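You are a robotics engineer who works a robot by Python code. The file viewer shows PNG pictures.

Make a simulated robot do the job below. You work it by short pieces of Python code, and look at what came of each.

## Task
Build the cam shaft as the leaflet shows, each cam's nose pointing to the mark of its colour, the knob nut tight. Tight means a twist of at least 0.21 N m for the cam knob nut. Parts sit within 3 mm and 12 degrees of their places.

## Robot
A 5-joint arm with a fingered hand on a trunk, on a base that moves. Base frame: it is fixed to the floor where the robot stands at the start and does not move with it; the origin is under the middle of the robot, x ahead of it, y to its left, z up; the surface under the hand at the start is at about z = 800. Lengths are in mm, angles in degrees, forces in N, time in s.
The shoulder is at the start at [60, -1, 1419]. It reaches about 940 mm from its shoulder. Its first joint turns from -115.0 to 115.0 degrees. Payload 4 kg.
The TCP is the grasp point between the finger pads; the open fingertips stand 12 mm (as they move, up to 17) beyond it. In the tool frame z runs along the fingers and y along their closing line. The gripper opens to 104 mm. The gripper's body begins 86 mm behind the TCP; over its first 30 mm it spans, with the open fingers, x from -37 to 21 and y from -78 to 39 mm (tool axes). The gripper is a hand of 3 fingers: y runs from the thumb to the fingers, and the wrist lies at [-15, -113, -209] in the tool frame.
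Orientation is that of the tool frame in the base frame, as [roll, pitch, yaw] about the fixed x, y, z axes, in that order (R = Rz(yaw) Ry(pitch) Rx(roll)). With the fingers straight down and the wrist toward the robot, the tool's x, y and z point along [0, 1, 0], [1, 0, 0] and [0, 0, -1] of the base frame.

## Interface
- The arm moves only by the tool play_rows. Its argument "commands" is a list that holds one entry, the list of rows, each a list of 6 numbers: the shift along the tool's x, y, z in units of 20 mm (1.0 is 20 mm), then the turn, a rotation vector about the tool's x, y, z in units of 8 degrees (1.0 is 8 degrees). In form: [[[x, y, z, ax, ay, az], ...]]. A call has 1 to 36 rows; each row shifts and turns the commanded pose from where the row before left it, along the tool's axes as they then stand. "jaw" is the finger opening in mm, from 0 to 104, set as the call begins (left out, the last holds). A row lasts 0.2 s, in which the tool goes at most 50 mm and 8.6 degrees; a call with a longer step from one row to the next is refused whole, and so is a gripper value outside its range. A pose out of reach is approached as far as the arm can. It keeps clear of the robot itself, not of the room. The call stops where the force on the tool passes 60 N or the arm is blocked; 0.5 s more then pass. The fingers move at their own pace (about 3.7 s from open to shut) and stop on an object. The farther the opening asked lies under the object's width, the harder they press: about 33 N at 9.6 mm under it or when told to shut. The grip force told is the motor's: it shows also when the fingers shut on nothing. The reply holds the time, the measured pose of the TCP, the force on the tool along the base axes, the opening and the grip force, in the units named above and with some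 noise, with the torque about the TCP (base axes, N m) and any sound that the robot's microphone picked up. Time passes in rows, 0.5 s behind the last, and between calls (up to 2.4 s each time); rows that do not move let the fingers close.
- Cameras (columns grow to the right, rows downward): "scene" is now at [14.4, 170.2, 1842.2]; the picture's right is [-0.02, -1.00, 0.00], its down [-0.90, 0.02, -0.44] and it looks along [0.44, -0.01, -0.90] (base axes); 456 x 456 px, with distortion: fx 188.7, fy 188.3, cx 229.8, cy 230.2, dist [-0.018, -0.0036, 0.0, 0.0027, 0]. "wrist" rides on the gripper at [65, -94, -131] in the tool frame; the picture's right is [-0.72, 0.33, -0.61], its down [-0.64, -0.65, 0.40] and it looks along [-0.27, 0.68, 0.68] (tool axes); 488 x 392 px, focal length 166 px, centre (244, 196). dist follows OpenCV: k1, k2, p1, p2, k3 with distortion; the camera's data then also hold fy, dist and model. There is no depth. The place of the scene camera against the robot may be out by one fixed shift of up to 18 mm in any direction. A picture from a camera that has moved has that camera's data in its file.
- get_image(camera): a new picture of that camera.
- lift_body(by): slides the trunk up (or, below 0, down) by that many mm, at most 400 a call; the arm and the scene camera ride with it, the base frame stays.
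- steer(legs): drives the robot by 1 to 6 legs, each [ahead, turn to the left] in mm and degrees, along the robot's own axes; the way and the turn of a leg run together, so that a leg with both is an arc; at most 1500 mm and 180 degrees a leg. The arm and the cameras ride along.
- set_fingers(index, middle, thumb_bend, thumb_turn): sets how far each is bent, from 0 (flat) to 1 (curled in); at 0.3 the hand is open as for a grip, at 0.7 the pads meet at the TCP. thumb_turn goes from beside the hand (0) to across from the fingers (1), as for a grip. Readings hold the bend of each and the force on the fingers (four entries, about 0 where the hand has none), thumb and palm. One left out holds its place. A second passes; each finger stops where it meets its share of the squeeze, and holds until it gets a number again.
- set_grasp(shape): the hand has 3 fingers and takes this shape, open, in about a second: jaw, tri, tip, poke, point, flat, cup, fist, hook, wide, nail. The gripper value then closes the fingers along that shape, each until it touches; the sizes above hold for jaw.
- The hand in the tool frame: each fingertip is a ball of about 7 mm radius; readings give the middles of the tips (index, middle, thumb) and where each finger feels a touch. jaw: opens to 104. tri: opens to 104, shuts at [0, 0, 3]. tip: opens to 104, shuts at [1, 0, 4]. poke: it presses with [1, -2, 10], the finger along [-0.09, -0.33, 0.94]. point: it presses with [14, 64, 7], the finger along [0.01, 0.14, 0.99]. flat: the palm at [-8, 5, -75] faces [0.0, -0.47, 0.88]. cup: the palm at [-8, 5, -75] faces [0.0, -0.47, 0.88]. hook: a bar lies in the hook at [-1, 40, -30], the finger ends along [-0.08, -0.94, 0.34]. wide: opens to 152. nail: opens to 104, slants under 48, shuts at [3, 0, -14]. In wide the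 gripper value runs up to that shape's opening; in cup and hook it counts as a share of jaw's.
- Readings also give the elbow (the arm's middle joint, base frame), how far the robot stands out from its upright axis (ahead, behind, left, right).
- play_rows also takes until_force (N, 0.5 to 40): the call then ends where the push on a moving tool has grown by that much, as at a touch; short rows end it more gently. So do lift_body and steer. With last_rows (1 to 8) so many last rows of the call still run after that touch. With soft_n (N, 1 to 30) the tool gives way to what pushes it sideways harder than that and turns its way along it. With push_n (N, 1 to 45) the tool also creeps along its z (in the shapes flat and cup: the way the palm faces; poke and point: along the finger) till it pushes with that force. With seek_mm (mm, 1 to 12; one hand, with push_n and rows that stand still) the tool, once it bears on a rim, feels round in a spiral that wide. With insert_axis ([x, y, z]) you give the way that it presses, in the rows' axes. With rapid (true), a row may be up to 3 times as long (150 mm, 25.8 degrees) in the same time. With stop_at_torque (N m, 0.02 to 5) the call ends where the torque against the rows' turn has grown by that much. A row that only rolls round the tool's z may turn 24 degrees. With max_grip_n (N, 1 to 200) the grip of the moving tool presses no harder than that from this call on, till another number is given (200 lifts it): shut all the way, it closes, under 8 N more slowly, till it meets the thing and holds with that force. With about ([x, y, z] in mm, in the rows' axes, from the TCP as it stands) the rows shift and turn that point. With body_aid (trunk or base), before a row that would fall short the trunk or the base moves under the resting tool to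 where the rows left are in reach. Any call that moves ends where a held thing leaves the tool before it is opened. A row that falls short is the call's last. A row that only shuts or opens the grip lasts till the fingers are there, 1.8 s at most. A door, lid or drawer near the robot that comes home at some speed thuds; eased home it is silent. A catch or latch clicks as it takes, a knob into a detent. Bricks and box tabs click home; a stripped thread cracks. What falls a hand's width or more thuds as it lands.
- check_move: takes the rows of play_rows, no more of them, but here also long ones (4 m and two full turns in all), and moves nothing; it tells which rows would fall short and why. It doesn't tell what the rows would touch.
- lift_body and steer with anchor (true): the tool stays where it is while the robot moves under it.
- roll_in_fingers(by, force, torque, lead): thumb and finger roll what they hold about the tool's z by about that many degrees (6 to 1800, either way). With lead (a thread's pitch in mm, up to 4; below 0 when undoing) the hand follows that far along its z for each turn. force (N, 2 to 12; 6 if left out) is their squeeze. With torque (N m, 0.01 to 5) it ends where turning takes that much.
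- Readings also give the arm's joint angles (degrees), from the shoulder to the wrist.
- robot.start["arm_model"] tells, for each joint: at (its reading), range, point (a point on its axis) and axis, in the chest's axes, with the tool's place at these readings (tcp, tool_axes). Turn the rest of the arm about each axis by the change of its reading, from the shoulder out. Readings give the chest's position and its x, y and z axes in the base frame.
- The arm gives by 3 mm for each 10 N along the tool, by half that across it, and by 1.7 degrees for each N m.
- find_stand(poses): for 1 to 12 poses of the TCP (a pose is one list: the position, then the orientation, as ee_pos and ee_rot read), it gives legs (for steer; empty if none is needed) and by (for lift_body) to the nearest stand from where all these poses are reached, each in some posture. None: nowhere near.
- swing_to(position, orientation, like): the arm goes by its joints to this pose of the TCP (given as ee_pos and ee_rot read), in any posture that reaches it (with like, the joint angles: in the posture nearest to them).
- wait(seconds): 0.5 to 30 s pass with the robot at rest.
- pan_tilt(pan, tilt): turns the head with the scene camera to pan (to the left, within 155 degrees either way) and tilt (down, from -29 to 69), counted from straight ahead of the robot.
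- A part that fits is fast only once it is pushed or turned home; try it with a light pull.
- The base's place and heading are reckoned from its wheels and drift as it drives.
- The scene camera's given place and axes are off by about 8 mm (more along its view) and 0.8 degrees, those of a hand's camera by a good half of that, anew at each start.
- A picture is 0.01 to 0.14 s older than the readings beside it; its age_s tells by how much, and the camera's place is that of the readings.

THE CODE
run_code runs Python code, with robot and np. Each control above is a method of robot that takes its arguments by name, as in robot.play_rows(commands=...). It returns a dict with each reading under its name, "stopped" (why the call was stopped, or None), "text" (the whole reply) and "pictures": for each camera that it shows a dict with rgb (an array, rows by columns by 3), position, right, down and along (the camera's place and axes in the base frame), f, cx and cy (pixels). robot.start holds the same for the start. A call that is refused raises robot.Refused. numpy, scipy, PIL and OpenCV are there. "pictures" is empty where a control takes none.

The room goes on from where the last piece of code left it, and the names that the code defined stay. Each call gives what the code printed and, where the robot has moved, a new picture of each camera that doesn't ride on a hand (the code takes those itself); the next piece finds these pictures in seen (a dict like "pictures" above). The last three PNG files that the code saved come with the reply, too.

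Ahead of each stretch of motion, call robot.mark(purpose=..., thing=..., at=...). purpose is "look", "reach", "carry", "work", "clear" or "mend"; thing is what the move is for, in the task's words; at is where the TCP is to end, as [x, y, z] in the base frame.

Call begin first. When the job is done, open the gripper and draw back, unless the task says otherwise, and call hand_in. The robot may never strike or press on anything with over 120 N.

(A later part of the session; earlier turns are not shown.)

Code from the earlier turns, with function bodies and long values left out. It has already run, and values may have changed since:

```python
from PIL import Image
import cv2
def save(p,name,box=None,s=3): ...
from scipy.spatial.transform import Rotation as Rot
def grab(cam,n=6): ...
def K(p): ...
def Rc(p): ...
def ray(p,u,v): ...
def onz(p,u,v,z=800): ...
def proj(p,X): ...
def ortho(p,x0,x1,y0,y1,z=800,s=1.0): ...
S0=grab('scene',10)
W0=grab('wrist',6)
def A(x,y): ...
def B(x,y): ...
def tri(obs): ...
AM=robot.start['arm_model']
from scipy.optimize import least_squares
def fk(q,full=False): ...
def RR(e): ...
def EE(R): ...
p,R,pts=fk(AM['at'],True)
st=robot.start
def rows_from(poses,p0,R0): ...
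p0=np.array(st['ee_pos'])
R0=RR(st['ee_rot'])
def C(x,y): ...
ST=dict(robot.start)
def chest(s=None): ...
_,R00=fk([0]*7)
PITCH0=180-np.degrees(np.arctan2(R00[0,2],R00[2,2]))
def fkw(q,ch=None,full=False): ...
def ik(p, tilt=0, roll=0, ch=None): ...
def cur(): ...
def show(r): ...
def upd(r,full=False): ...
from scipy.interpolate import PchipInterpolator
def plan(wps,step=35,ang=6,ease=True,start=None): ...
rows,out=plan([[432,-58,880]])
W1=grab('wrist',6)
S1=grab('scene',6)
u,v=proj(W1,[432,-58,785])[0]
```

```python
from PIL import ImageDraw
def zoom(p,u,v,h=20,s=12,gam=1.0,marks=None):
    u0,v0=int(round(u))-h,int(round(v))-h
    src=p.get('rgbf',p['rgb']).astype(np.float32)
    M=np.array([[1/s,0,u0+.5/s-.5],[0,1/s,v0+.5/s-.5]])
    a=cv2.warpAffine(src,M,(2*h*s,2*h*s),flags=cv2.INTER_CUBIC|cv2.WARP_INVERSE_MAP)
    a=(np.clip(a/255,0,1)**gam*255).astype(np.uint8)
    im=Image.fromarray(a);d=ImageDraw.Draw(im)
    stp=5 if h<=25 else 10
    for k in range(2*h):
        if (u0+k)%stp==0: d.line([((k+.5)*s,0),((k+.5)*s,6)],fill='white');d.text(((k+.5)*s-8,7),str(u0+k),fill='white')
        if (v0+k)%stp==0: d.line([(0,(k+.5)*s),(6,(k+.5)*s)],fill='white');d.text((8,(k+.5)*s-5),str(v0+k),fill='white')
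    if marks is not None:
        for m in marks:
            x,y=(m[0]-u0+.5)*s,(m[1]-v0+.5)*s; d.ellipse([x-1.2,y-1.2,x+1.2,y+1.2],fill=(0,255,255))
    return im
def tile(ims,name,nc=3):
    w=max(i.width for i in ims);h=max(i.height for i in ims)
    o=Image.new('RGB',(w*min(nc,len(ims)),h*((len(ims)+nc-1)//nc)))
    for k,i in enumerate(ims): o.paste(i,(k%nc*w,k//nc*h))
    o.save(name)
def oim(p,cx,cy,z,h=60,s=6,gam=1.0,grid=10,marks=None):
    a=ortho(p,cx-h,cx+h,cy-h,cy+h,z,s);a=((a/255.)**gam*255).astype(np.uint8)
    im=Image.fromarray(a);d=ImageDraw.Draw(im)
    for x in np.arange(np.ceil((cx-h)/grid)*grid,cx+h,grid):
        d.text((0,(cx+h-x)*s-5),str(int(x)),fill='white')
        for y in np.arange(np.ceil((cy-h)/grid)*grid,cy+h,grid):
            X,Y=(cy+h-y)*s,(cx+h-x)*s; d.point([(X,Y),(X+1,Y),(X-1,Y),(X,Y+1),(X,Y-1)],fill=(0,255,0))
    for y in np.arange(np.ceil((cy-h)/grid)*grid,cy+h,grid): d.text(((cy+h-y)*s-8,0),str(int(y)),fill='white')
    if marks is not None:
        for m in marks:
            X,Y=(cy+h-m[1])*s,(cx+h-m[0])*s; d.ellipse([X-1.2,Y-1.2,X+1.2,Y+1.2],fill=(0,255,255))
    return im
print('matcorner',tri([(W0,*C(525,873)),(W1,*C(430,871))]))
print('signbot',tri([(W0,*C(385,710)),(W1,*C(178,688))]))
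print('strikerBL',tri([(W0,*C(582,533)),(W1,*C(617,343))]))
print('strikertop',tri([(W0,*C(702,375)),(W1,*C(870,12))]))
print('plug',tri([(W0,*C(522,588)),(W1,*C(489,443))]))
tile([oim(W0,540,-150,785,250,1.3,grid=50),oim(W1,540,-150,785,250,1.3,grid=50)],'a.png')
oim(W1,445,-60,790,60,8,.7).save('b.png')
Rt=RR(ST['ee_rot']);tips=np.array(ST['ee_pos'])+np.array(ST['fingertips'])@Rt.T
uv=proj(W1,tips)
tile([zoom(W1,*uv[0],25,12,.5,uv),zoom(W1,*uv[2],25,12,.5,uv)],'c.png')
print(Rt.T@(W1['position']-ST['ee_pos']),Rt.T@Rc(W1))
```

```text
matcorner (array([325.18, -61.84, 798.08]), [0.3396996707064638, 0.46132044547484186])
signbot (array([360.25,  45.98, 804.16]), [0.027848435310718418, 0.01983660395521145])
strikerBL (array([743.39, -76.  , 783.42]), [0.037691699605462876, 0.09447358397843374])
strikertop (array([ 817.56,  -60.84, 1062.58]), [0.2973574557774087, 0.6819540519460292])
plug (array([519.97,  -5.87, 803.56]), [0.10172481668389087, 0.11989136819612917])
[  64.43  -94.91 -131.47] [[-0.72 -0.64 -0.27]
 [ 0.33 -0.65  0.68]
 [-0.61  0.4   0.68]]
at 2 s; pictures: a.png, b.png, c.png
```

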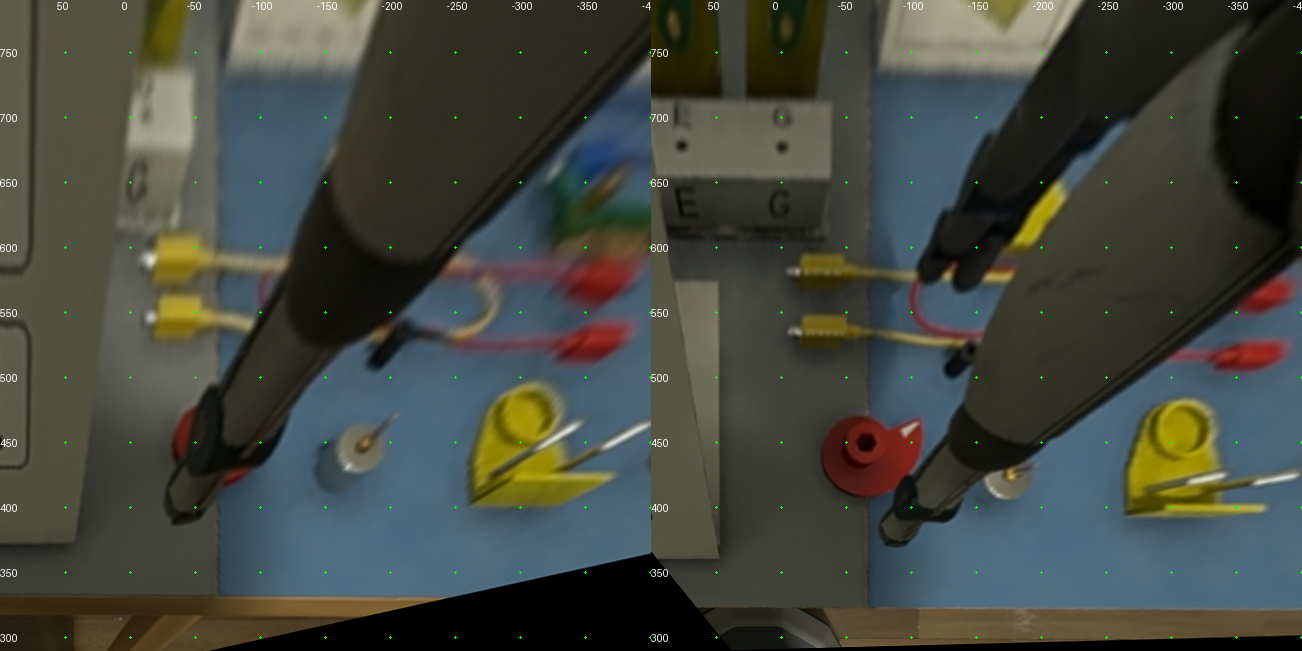

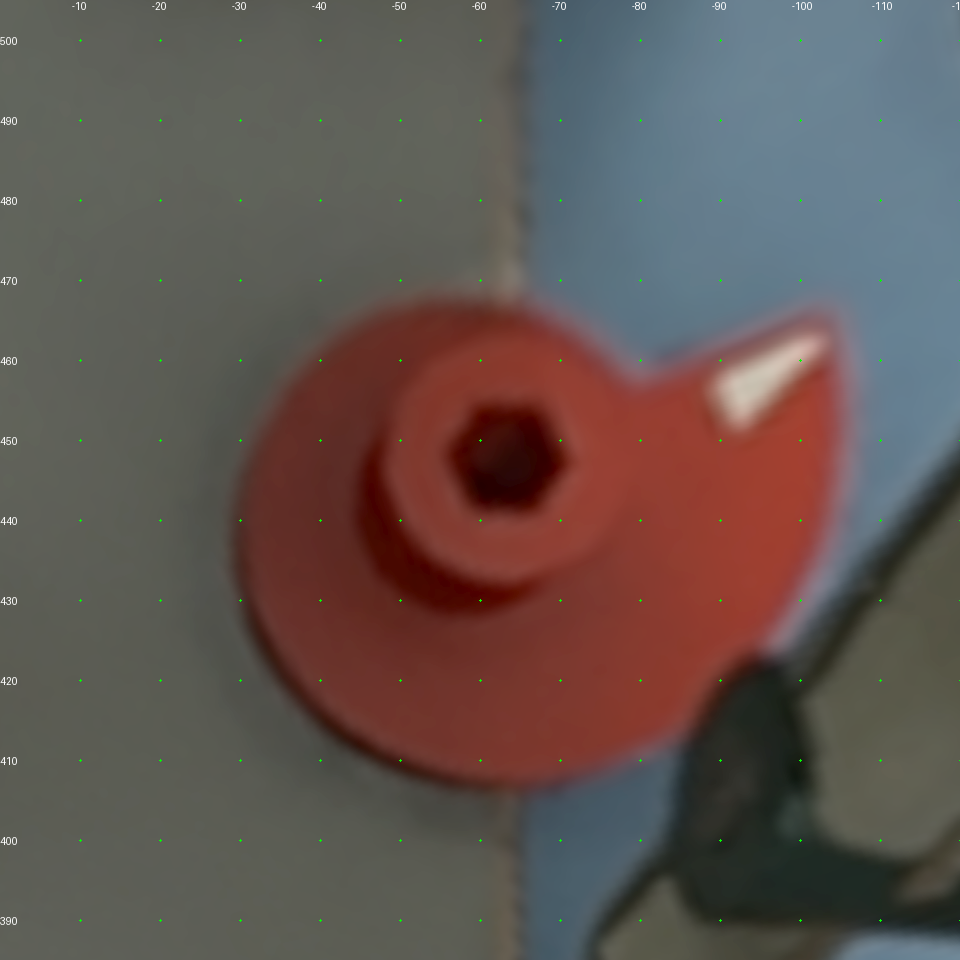

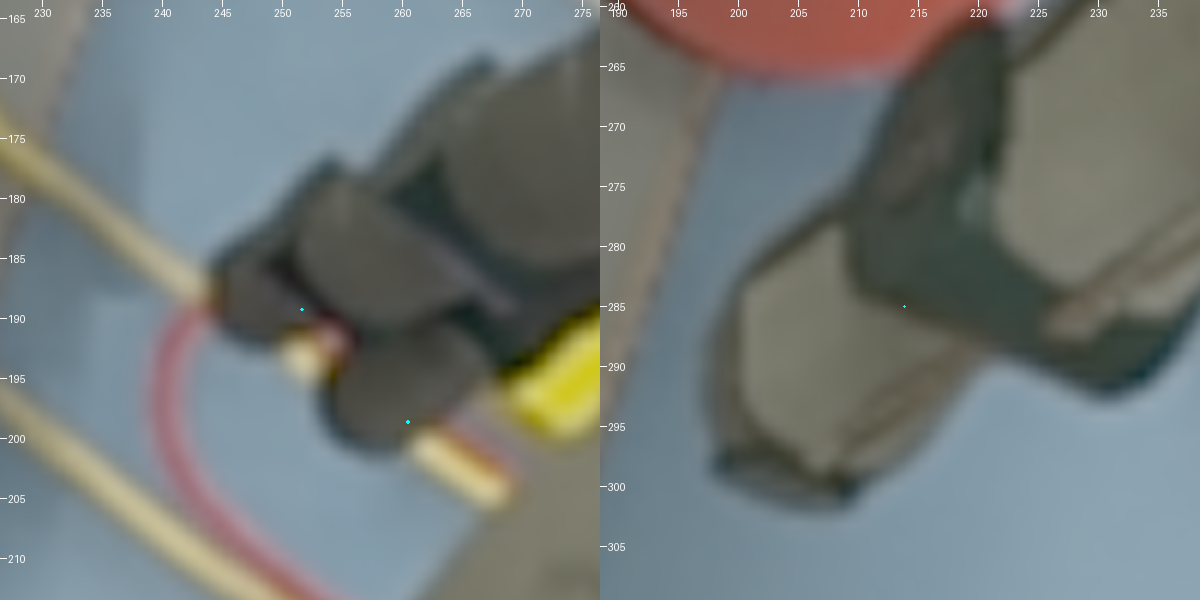

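```python
for i in range(3):
    r=robot.get_image(camera='wrist');p=r['pictures']['wrist'];print(list(r.keys()),p['position'],p['right'].tolist(),p['down'].tolist())
Sm=dict(S1);Sm['rgbf']=(S0['rgbf']+S1['rgbf'])/2;Sm['rgb']=Sm['rgbf'].astype(np.uint8)
oim(Sm,457,612,806,100,5,1,20).save('a.png')
tile([oim(W1,600,-100,799,300,1.1,grid=50),oim(S1,600,-100,799,300,1.1,grid=50)],'b.png')
w=ray(W0,*C(688,318));o=W0['position'];print('signtop',o+w*(46-o[1])/w[1])
w=ray(W1,*C(570,0));o=W1['position'];print('signedge',o+w*(46-o[1])/w[1])
print('E corner',tri([(W0,*C(440,538)),(W1,*C(133,420))]),tri([(W0,*C(513,452)),(W1,*C(233,165))]))
zoom(W1,20,370,20,12).save('c.png')
for z in (200,300,400): print(onz(W1,*C(50,820),z),onz(W1,*C(290,855),z),onz(W1,*C(335,915),z))
```

```text
['stopped', 'text', 'taken', 'pictures'] [ 350.6   22.8 1013.1] [0.1812, -0.768, 0.6143] [-0.7629, -0.504, -0.4051]
['stopped', 'text', 'taken', 'pictures'] [ 350.6   22.8 1013.1] [0.1812, -0.768, 0.6143] [-0.7629, -0.504, -0.4051]
['stopped', 'text', 'taken', 'pictures'] [ 350.6   22.8 1013.1] [0.1812, -0.768, 0.6143] [-0.7629, -0.504, -0.4051]
signtop [ 514.73   46.   1065.78]
signedge [476.33  46.   991.5 ]
E corner (array([405.44,  80.97, 879.97]), [0.1280093787215102, 0.3113940602871063]) (array([437.93,  80.49, 936.06]), [0.6652434323600523, 2.5419896678463165])
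[248.92 131.41 200.  ] [ 249.08 -107.89  200.  ] [ 199.39 -193.25  200.  ]
[261.43 118.05 300.  ] [261.57 -91.82 300.  ] [ 217.99 -166.68  300.  ]
[273.93 104.7  400.  ] [274.05 -75.75 400.  ] [ 236.58 -140.11  400.  ]
at 2 s; pictures: a.png, b.png, c.png
```

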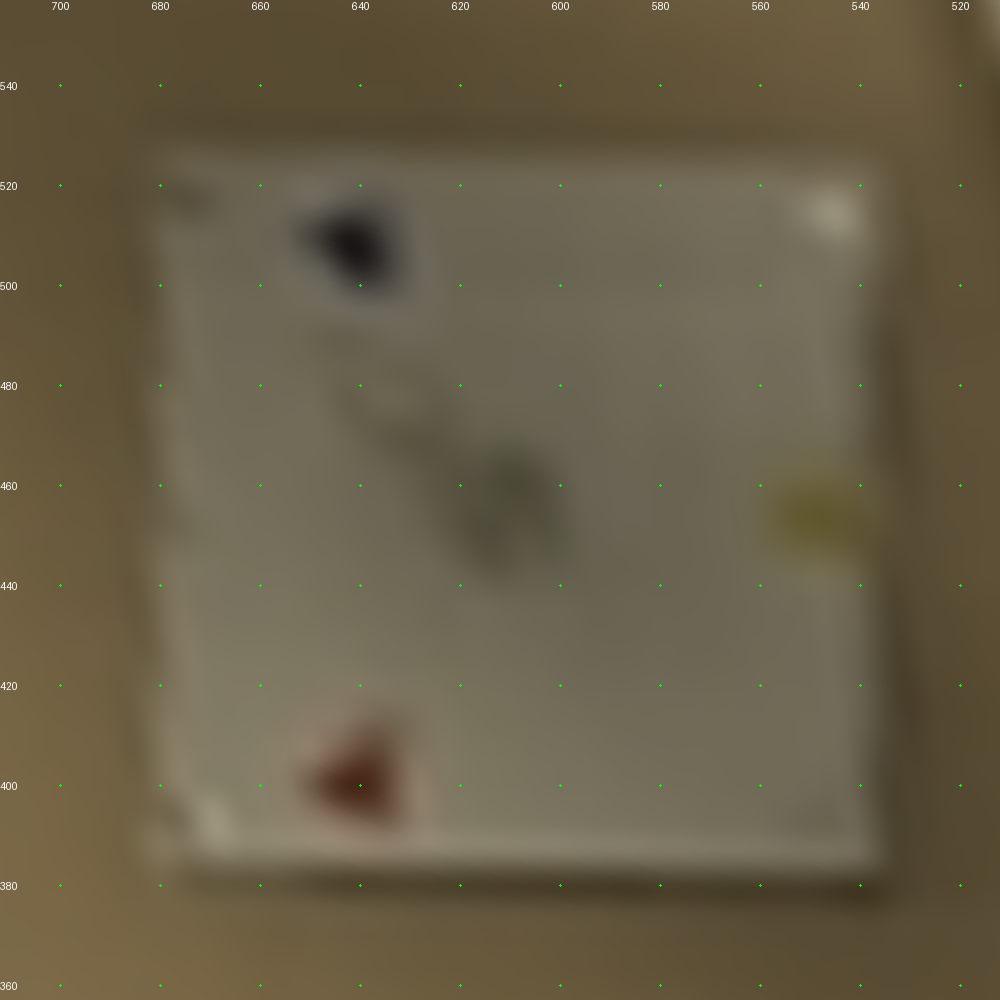

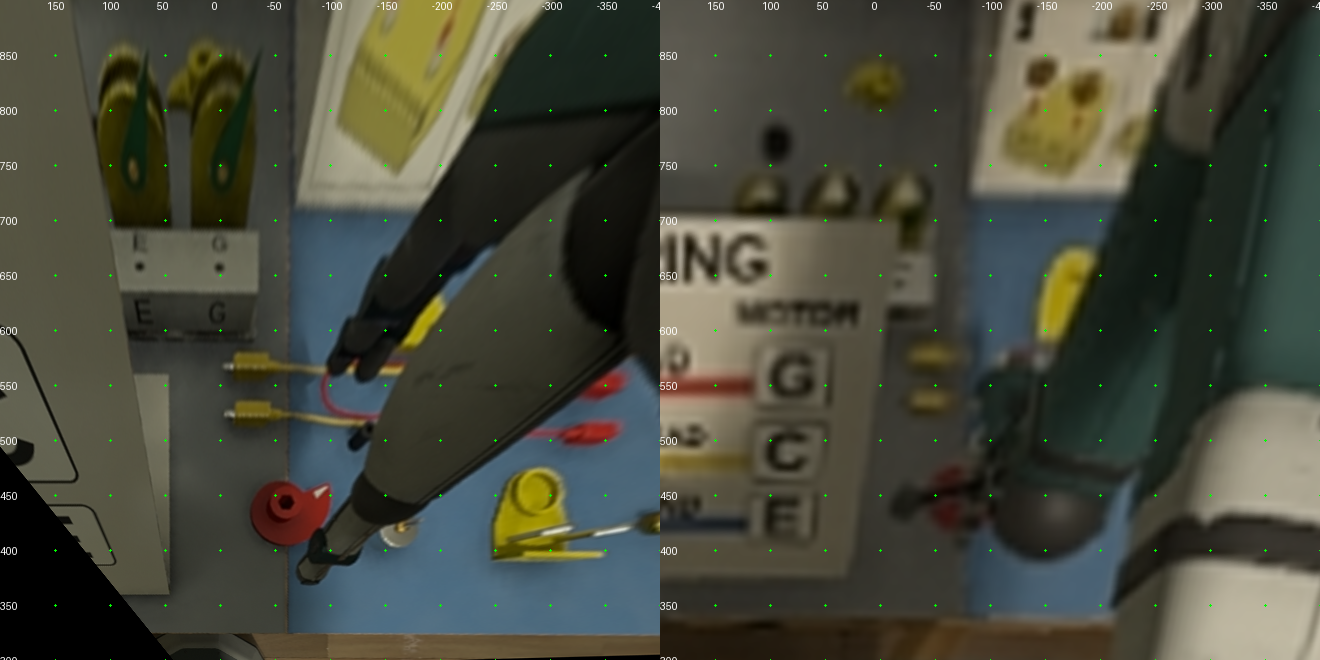

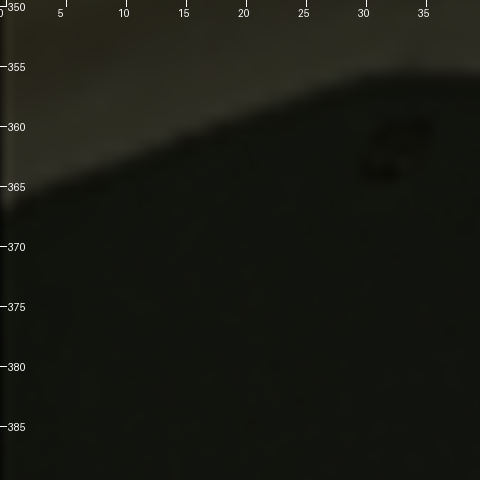

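```python
LOG=[(dict(robot.start,pictures=None),W0),(dict(ST),W1)]
def look(n=5):
    p=grab('wrist',n);p['st']={k:v for k,v in ST.items() if k not in('pictures','arm_model')};LOG.append((p['st'],p));return p
robot.mark(purpose='reach',thing='red cam',at=[435,-55,845])
upd(robot.set_grasp(shape='tip'))
W2=look()
rows,out=plan([[435,-55,845]],step=20)
upd(robot.play_rows(commands=[rows],jaw=56))
W3=look()
def tipsw(s): return np.array(s['ee_pos'])+np.array(s['fingertips'])@RR(s['ee_rot']).T
tile([zoom(W,225,240,70,5,.6,proj(W,tipsw(W['st']))) for W in (W2,W3)],'a.png')
tile([oim(W,440,-58,819,50,6,.6) for W in (W2,W3)],'b.png')
```

```text
t 3.0 stop None pos [431.5, -58.9, 881.8] rot [179.9, 0.0, 78.9] F [-0.1, 0.2, -0.6] T [0.02, 0.01, 0.01] w 103.1 ff 0.1 [0.1, 0.0, 0.1, 0.1, 0.0, 0.0]
   q [11.1, 80.7, 0.0, 118.3, 0.0, -56.1, -0.1] tips [[1.2, 58.2, 2.6], [-9.2, -3.9, -42.1], [0.3, -58.5, 2.3]] chest [-0.2, -1.8, 1419.3] base [0.4, -4.1, -0.1]
t 4.3 stop None pos [434.5, -53.9, 842.1] rot [179.9, -0.1, 79.7] F [-0.5, 0.1, 0.6] T [0.0, -0.04, 0.0] w 51.9 ff 0.1 [0.0, 0.1, 0.1, 0.1, 0.0, 0.0]
   q [10.3, 87.0, 0.0, 111.5, 0.0, -55.7, 0.2] tips [[0.2, 34.7, 4.5], [-9.4, -4.2, -48.0], [-0.3, -33.5, 3.0]] chest [-0.2, -1.8, 1419.3] base [0.4, -4.1, -0.1]
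at 4 s; pictures: scene, a.png, b.png
```

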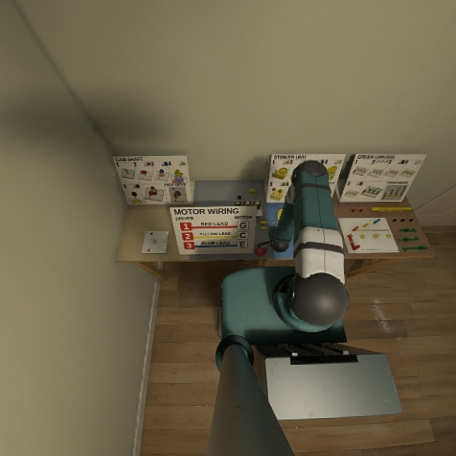

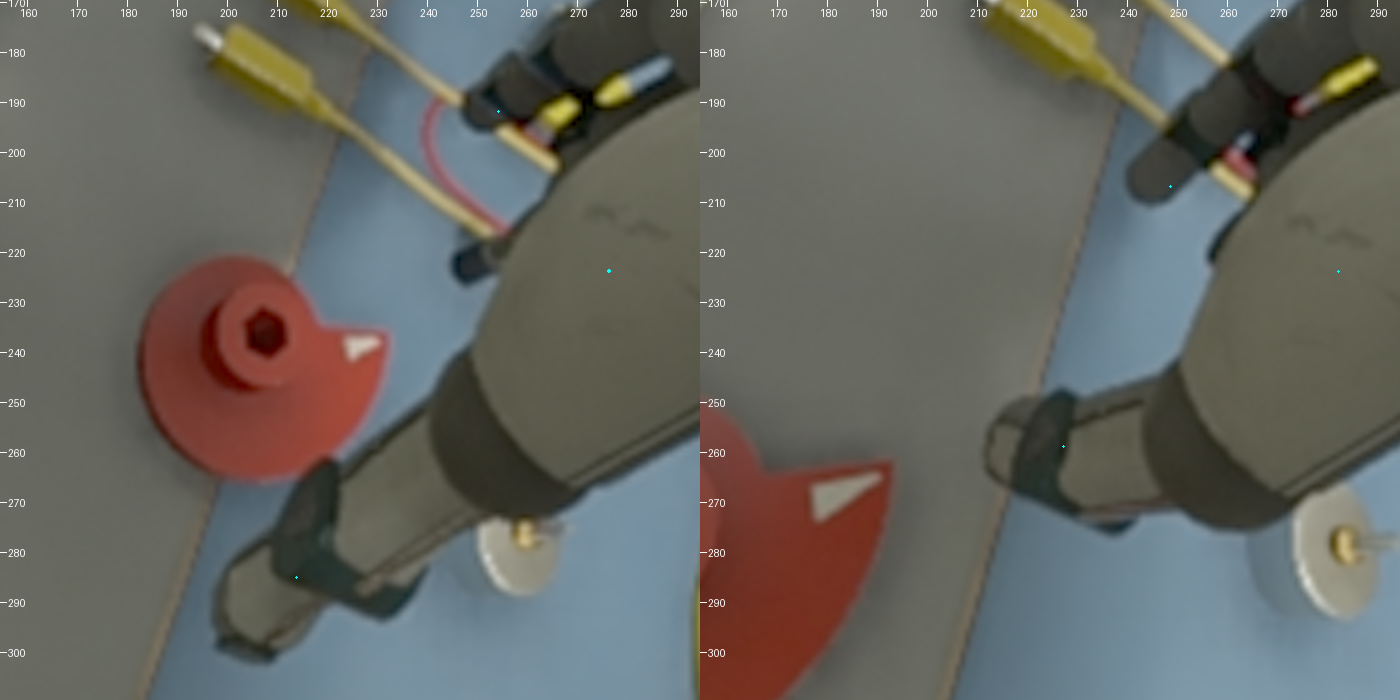

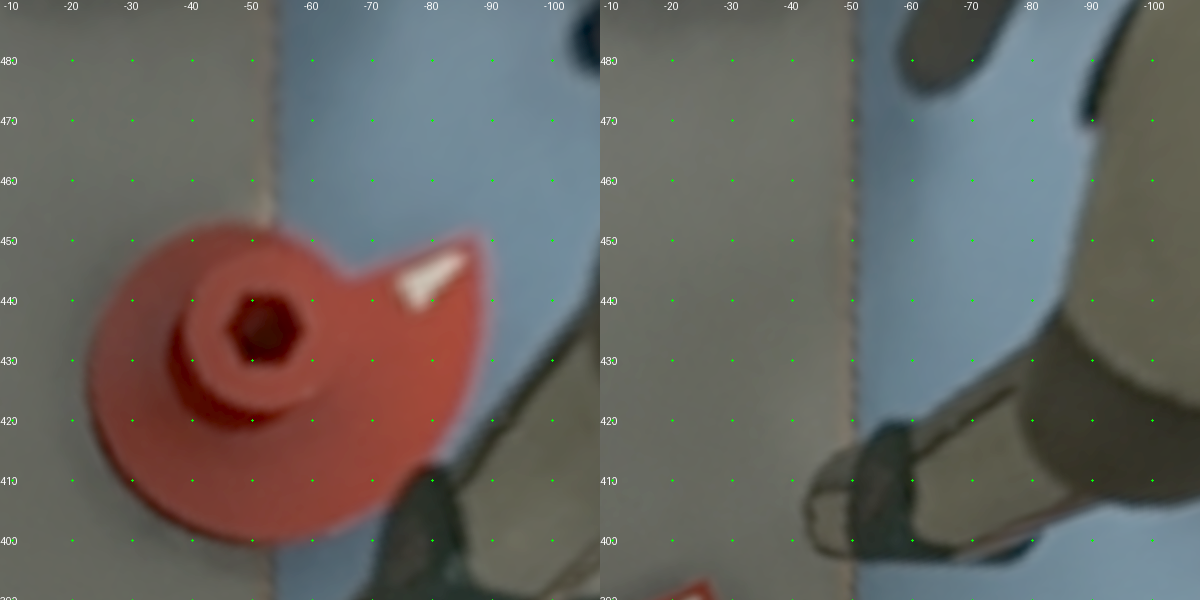

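```python
print(ST['text'])
W4=look();S2=grab('scene',6)
save(W4,'a.png',None,2.5)
tile([oim(W,440,-58,805,140,2.4,.7,20) for W in (W2,W4)],'b.png')
tile([Image.fromarray(S['rgb']).crop((100,140,456,280)).resize((1246,490),Image.BICUBIC) for S in (S1,S2)],'c.png',1)
```

```text
time: 4.3
ee_pos: [434.5, -53.9, 842.1]
ee_rot: [179.9, -0.1, 79.7]
force: [-0.5, 0.1, 0.6]
ft_torque: [0.0, -0.04, 0.0]
grip_width: 51.9
finger_force: 0.1
shape: tip
bend: [0.49, 0.93, 0.51, 1.0]
finger forces: [0.0, 0.1, 0.1, 0.1, 0.0, 0.0]
fingertips: [[0.2, 34.7, 4.5], [-9.4, -4.2, -48.0], [-0.3, -33.5, 3.0]]
joint angles: [10.3, 87.0, 0.0, 111.5, 0.0, -55.7, 0.2]
elbow: [394.6, -62.6, 1398.2]
joints allow a turn about the tool's z of: [0.0, 0.0]
trunk travel left (down, up): [-932.0, 58.0]
robot x, y, heading: [0.4, -4.1, -0.1]
stands out: [490.0, 286.0, 326.0, 326.0]
chest position: [-0.2, -1.8, 1419.3]
chest axes: [[1.0, 0.0, 0.0], [0.0, 1.0, -0.0001], [0.0, 0.0001, 1.0]]
head pan, tilt: [-1.1, 64.0]
at 4 s; pictures: a.png, b.png, c.png
```

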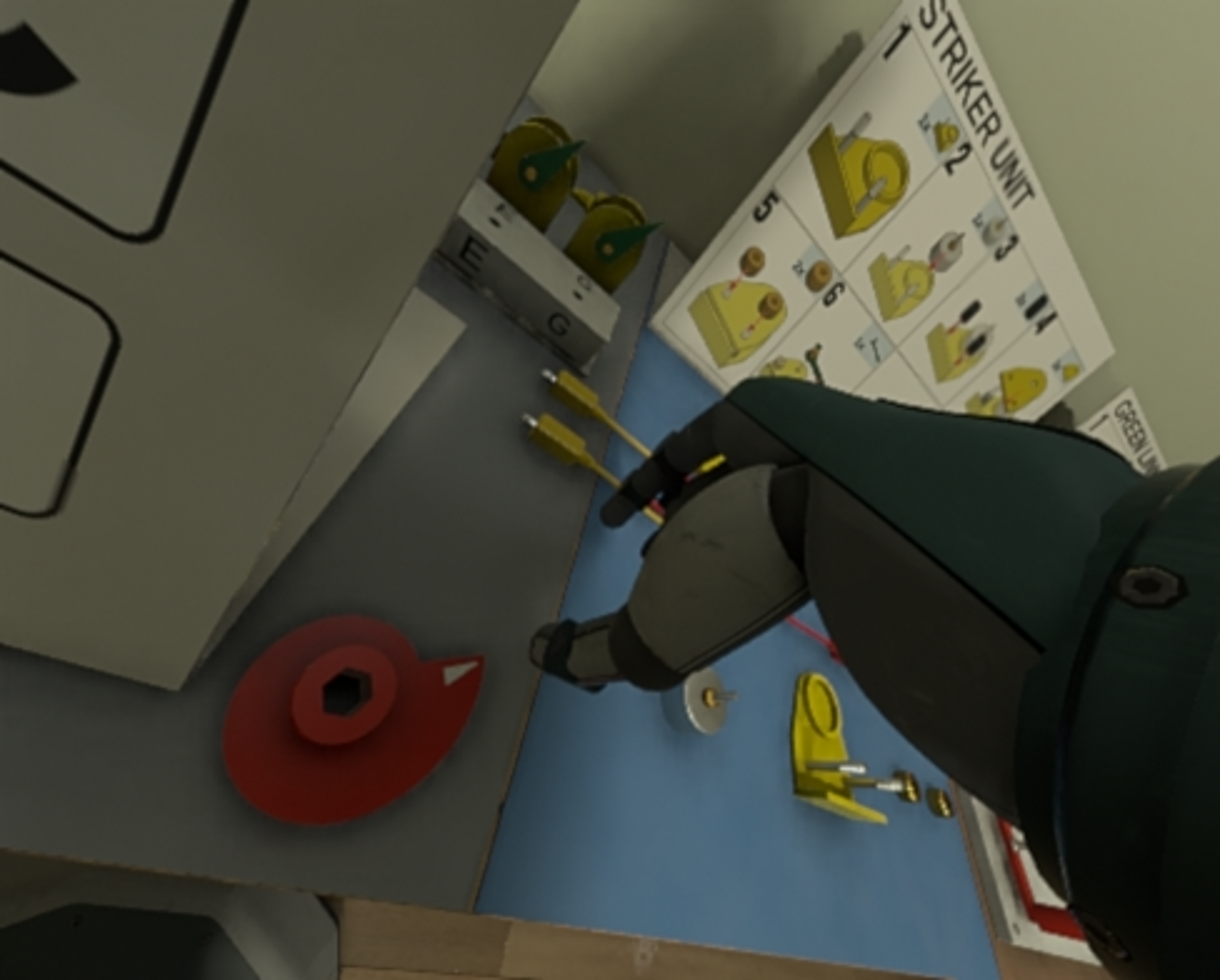

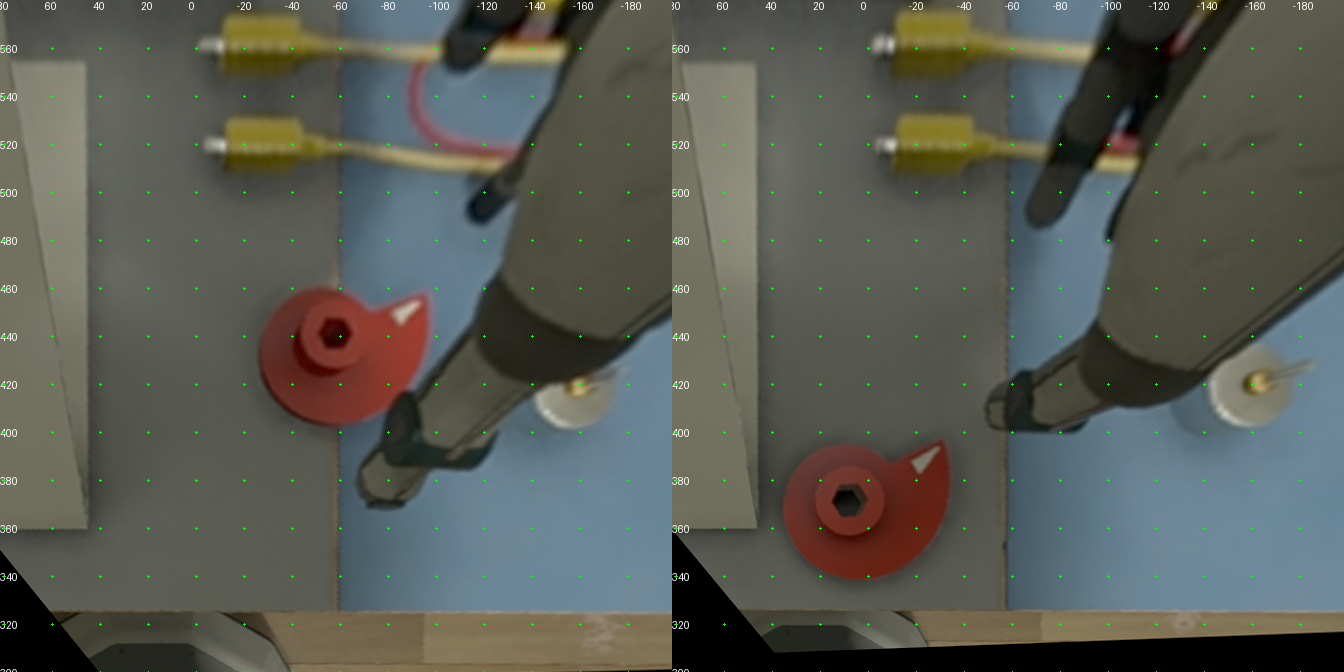

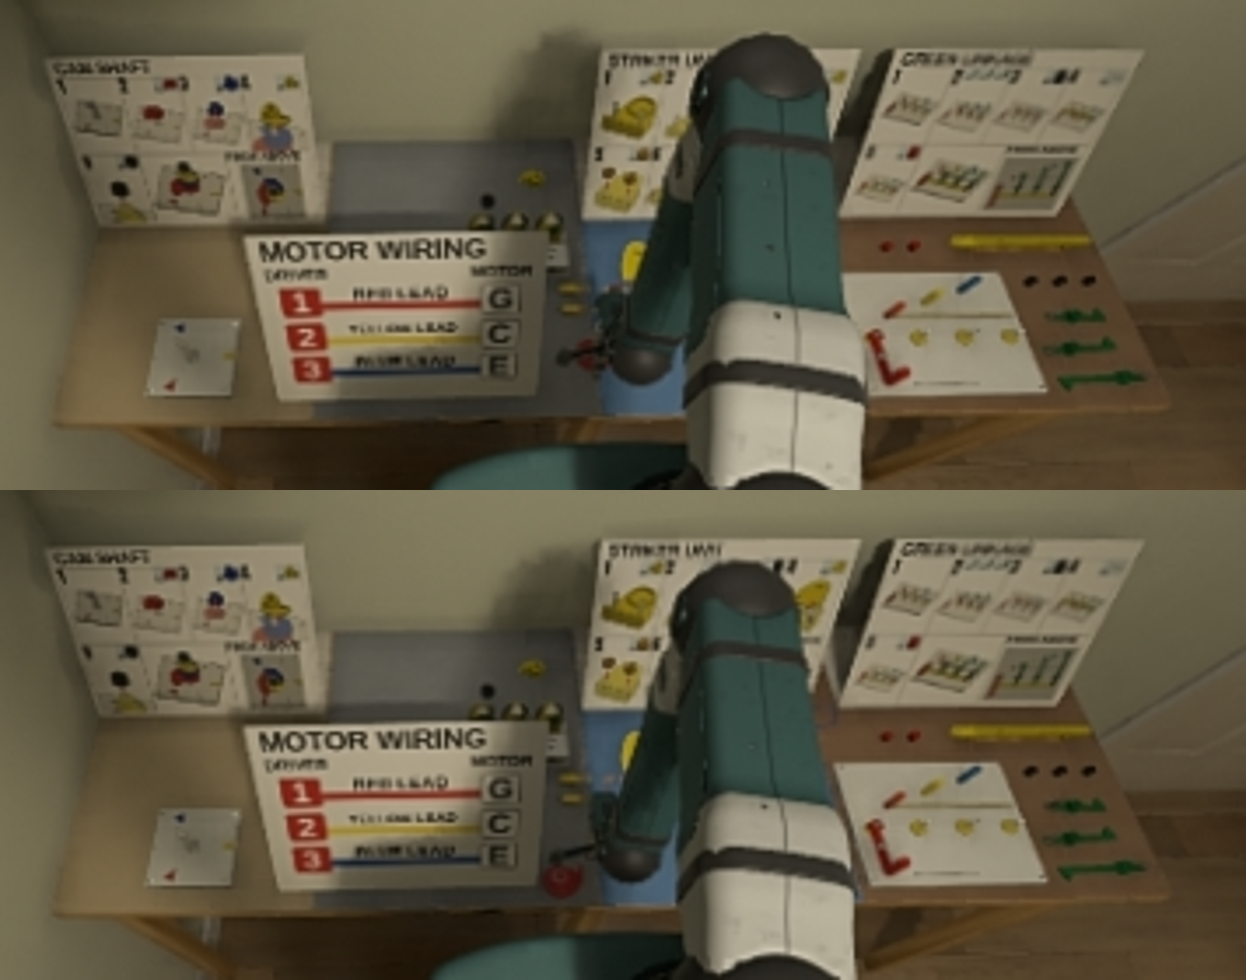

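```python
CMD=[np.array([435.5,-54.1,843.2]),RR([180,-0.05,79.8])]
def probe_cmd():
    # commanded pose from check_move's rounded fingertips (no motion), dithered
    import re,ast
    out=[]
    Rm=RR(ST['ee_rot'])
    for d in (-.4,-.2,0,.2,.4):
        t=robot.check_move(commands=[[[float(x) for x in list(Rm.T@np.full(3,d)/20)+[0,0,0]]]])['text']
        T=np.array(ast.literal_eval(t.split('(base frame): ')[1].split('\n')[0]))
        out.append((T-np.array(ST['fingertips'])@Rm.T).mean(0)-d)
    return np.mean(out,0)
print(probe_cmd())
def go(wps,step=35,ang=6,ease=True,tail=0,dry=False,full=False,**kw):
    c=cur();c[:3]=CMD[0]
    _,out=plan(wps,step,ang,ease,start=c)
    rows=rows_from([(o[0],o[1]) for o in out],*CMD)+[[0.]*6]*tail
    t=robot.check_move(commands=[rows[:36]])['text']
    if dry or not t.startswith('every row'):
        print(len(rows),t); return out
    r=upd(robot.play_rows(commands=[rows],**kw),full)
    CMD[:]=[out[-1][0].copy(),out[-1][1]]
    if r['stopped']: CMD[:]=[np.array(r['ee_pos']),RR(r['ee_rot'])]
    return r
robot.mark(purpose='reach',thing='red cam',at=[370,4,836])
r=go([[370,4,837]],step=25,jaw=44)
print(probe_cmd())
W5=look()
tile([zoom(W5,225,240,60,6,.6,proj(W5,tipsw(ST))),oim(W5,370,4,816,50,7,.6)],'a.png')
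```

```text
[434.71 -53.98 843.57]
t 5.9 stop None pos [370.0, 2.9, 837.4] rot [179.8, 0.1, 88.0] F [0.2, 0.3, 0.7] T [0.0, -0.02, 0.02] w 43.4 ff 0.0 [0.0, 0.1, 0.0, 0.1, 0.0, 0.1]
   q [2.0, 91.5, 0.0, 118.3, 0.0, -66.9, -0.1] tips [[0.0, 29.2, 4.1], [-9.4, -3.5, -47.0], [-0.1, -29.9, 3.4]] chest [-0.3, -1.7, 1419.3] base [0.4, -4.1, -0.1]
[369.35   4.02 837.37]
at 6 s; pictures: scene, a.png
```

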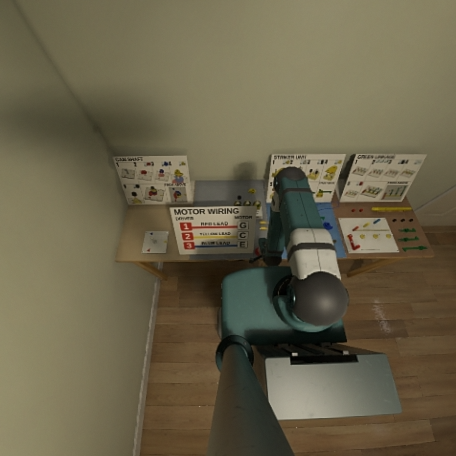

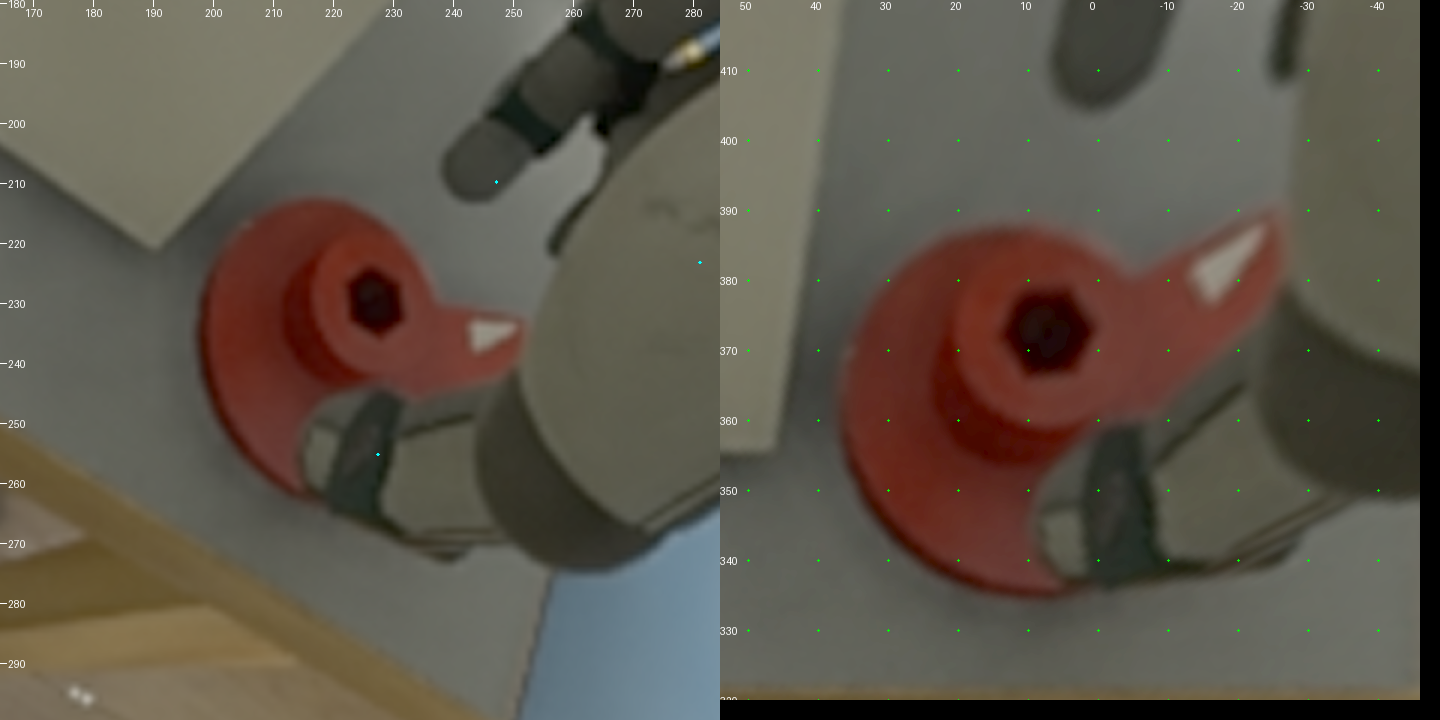

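```python
from scipy import ndimage as ndi
def orthof(p,cx,cy,z,h,s=5):
    xs=cx+h-np.arange(int(2*h*s))/s; ys=cy+h-np.arange(int(2*h*s))/s
    Y,X=np.meshgrid(ys,xs); P=np.stack([X,Y,np.full_like(X,z)],-1).reshape(-1,3)
    uv=proj(p,P).reshape(len(xs),len(ys),2).astype(np.float32)
    return cv2.remap(p['rgbf'].astype(np.float32),uv[...,0],uv[...,1],cv2.INTER_CUBIC),X,Y
def blob(p,c,z,r,f):
    # centroid of region where f(rgb) is high, near c on plane z
    c=np.array(c[:2],float)
    for it in range(3):
        a,X,Y=orthof(p,c[0],c[1],z,r+1);g=f(a);d=np.hypot(X-c[0],Y-c[1])
        bg=np.median(g[(d>r-1.5)&(d<r)]);fg=np.percentile(g[d<r*.55],70)
        m=(g>(bg+fg)/2)&(d<r);l,n=ndi.label(m);k=np.argmax(np.bincount(l[m]));m=ndi.binary_fill_holes(l==k)
        c=np.array([X[m].mean(),Y[m].mean()])
    zz=(X[m]-c[0])+1j*(Y[m]-c[1])
    return np.r_[c,z],m.sum()/25,np.degrees(np.angle((zz**6).sum()))/6
dark=lambda a:-a.max(-1)
white=lambda a:a.min(-1)
H=[blob(W4,(370.5,7.6),818,10,dark),blob(W5,(372,7),818,10,dark),blob(W1,(435,-52),818,10,dark)]
N=[blob(W4,(388,-25),806,10,white),blob(W5,(388,-23),806,9,white),blob(W1,(450,-87),806,10,white)]
print(H,N)
h=tri([(W,*proj(W,x[0])[0]) for W,x in zip((W4,W5),H)]);n=tri([(W,*proj(W,x[0])[0]) for W,x in zip((W4,W5),N)])
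print(h,n,np.degrees(np.arctan2(*(n[0]-h[0])[1::-1])),np.linalg.norm((n[0]-h[0])[:2]), 'AF',np.sqrt(H[0][1]/.866))
for s,p in LOG:
    Rt=RR(s['ee_rot']);print(Rt.T@(p['position']-s['ee_pos']),Rot.from_matrix(Rt.T@Rc(p)).as_rotvec(degrees=True))
oim(W4,370,0,808,50,10,.6).save('a.png')
save(W5,'b.png',None,2)
```

```text
[(array([370.24,   9.73, 818.  ]), np.float64(122.64), np.float64(-26.900455634895675)), (array([371.37,   8.08, 818.  ]), np.float64(115.96), np.float64(-24.411644422469394)), (array([435.41, -52.38, 818.  ]), np.float64(114.0), np.float64(26.18817382890607))] [(array([388.29, -22.67, 806.  ]), np.float64(50.12), np.float64(11.927280694193014)), (array([389.27, -23.98, 806.  ]), np.float64(50.36), np.float64(15.78573489836463)), (array([450.33, -86.95, 806.  ]), np.float64(50.96), np.float64(4.869912701027801))]
(array([369.7 ,   9.73, 821.04]), [0.5709162087481726, 0.40629910934168545]) (array([387.6 , -22.14, 808.63]), [0.32578684618267045, 0.25979336862898184]) -60.680065578166236 36.554021123630044 AF 11.900278491511013
[  65.46  -94.44 -131.03] [-39.    47.98 134.46]
[  64.43  -94.91 -131.47] [-38.91  47.91 134.41]
[  64.36  -95.04 -131.47] [-38.88  47.93 134.33]
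[  66.18  -94.39 -132.25] [-38.91  47.87 134.53]
[  66.18  -94.39 -132.25] [-38.91  47.87 134.53]
[  64.42  -93.76 -131.34] [-38.68  47.95 134.27]
at 6 s; pictures: a.png, b.png
```

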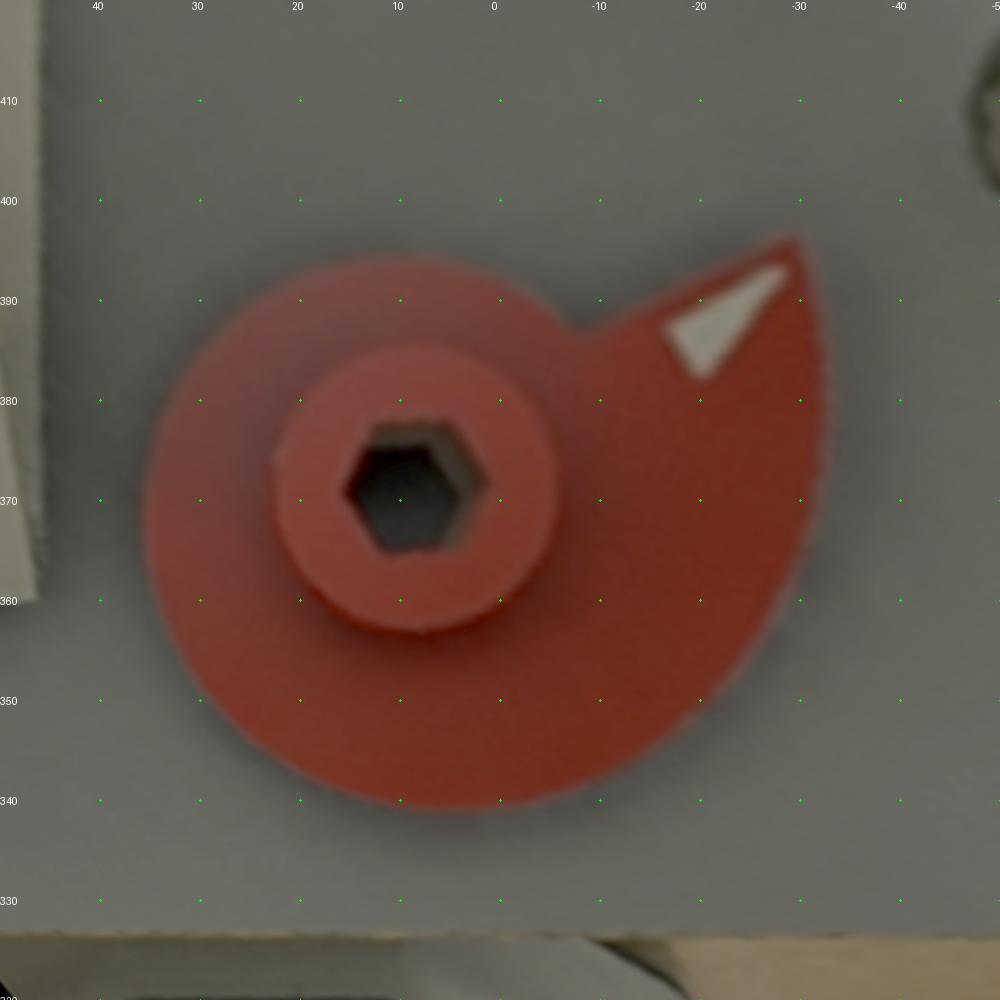

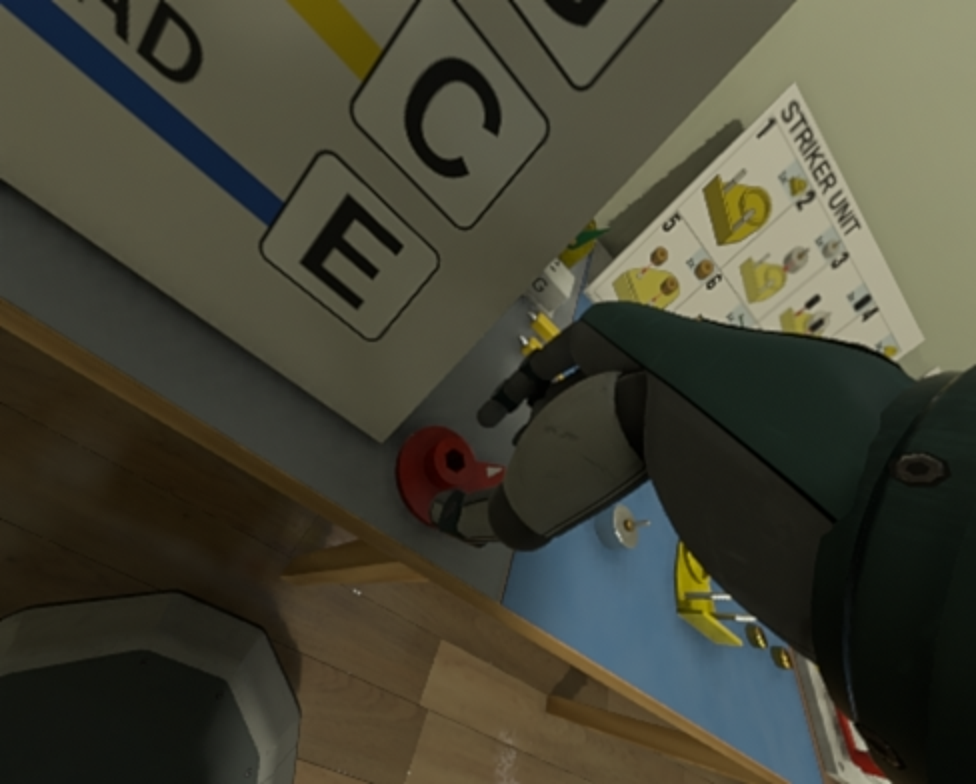

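```python
robot.mark(purpose='reach',thing='red cam',at=[370.5,6,818])
r=go([[370.8,6.6,826],[370.8,6.6,812]],step=2.5,ease=False,until_force=2.0,jaw=38,full=True)
print(probe_cmd())
W6=look()
tile([zoom(W6,225,240,60,6,.6,proj(W6,tipsw(ST))),oim(W6,370,4,819,50,7,.6)],'a.png')
```

```text
time: 8.7
ee_pos: [369.4, 7.5, 817.0]
ee_rot: [179.8, 0.0, 88.7]
force: [-0.3, -0.5, 0.5]
ft_torque: [0.0, 0.01, 0.0]
grip_width: 38.0
finger_force: 0.0
shape: tip
bend: [0.55, 0.93, 0.55, 1.0]
finger forces: [0.5, 0.0, 0.1, 0.0, 0.9, 0.0]
fingertips: [[0.1, 25.9, 4.5], [-9.4, -3.5, -47.0], [-0.2, -27.6, 3.5]]
touch: [[-0.7, 24.6, 11.4], -, [-1.5, -27.9, 10.2]]
joint angles: [1.3, 94.7, 0.0, 114.1, 0.0, -66.0, 0.0]
elbow: [397.7, -8.5, 1356.3]
joints allow a turn about the tool's z of: [0.0, 0.0]
trunk travel left (down, up): [-932.0, 58.0]
robot x, y, heading: [0.4, -4.1, -0.1]
stands out: [464.0, 286.0, 326.0, 326.0]
chest position: [-0.5, -1.8, 1419.3]
chest axes: [[1.0, 0.0, 0.0001], [0.0, 1.0, 0.0], [-0.0001, 0.0, 1.0]]
head pan, tilt: [-1.1, 64.0]
stopped in row 11: the force on the tool changed by as much as was asked; the commanded pose now lies on the row's line, as far along as the tool got
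[370.38   6.66 816.34]
at 9 s; pictures: scene, a.png
```

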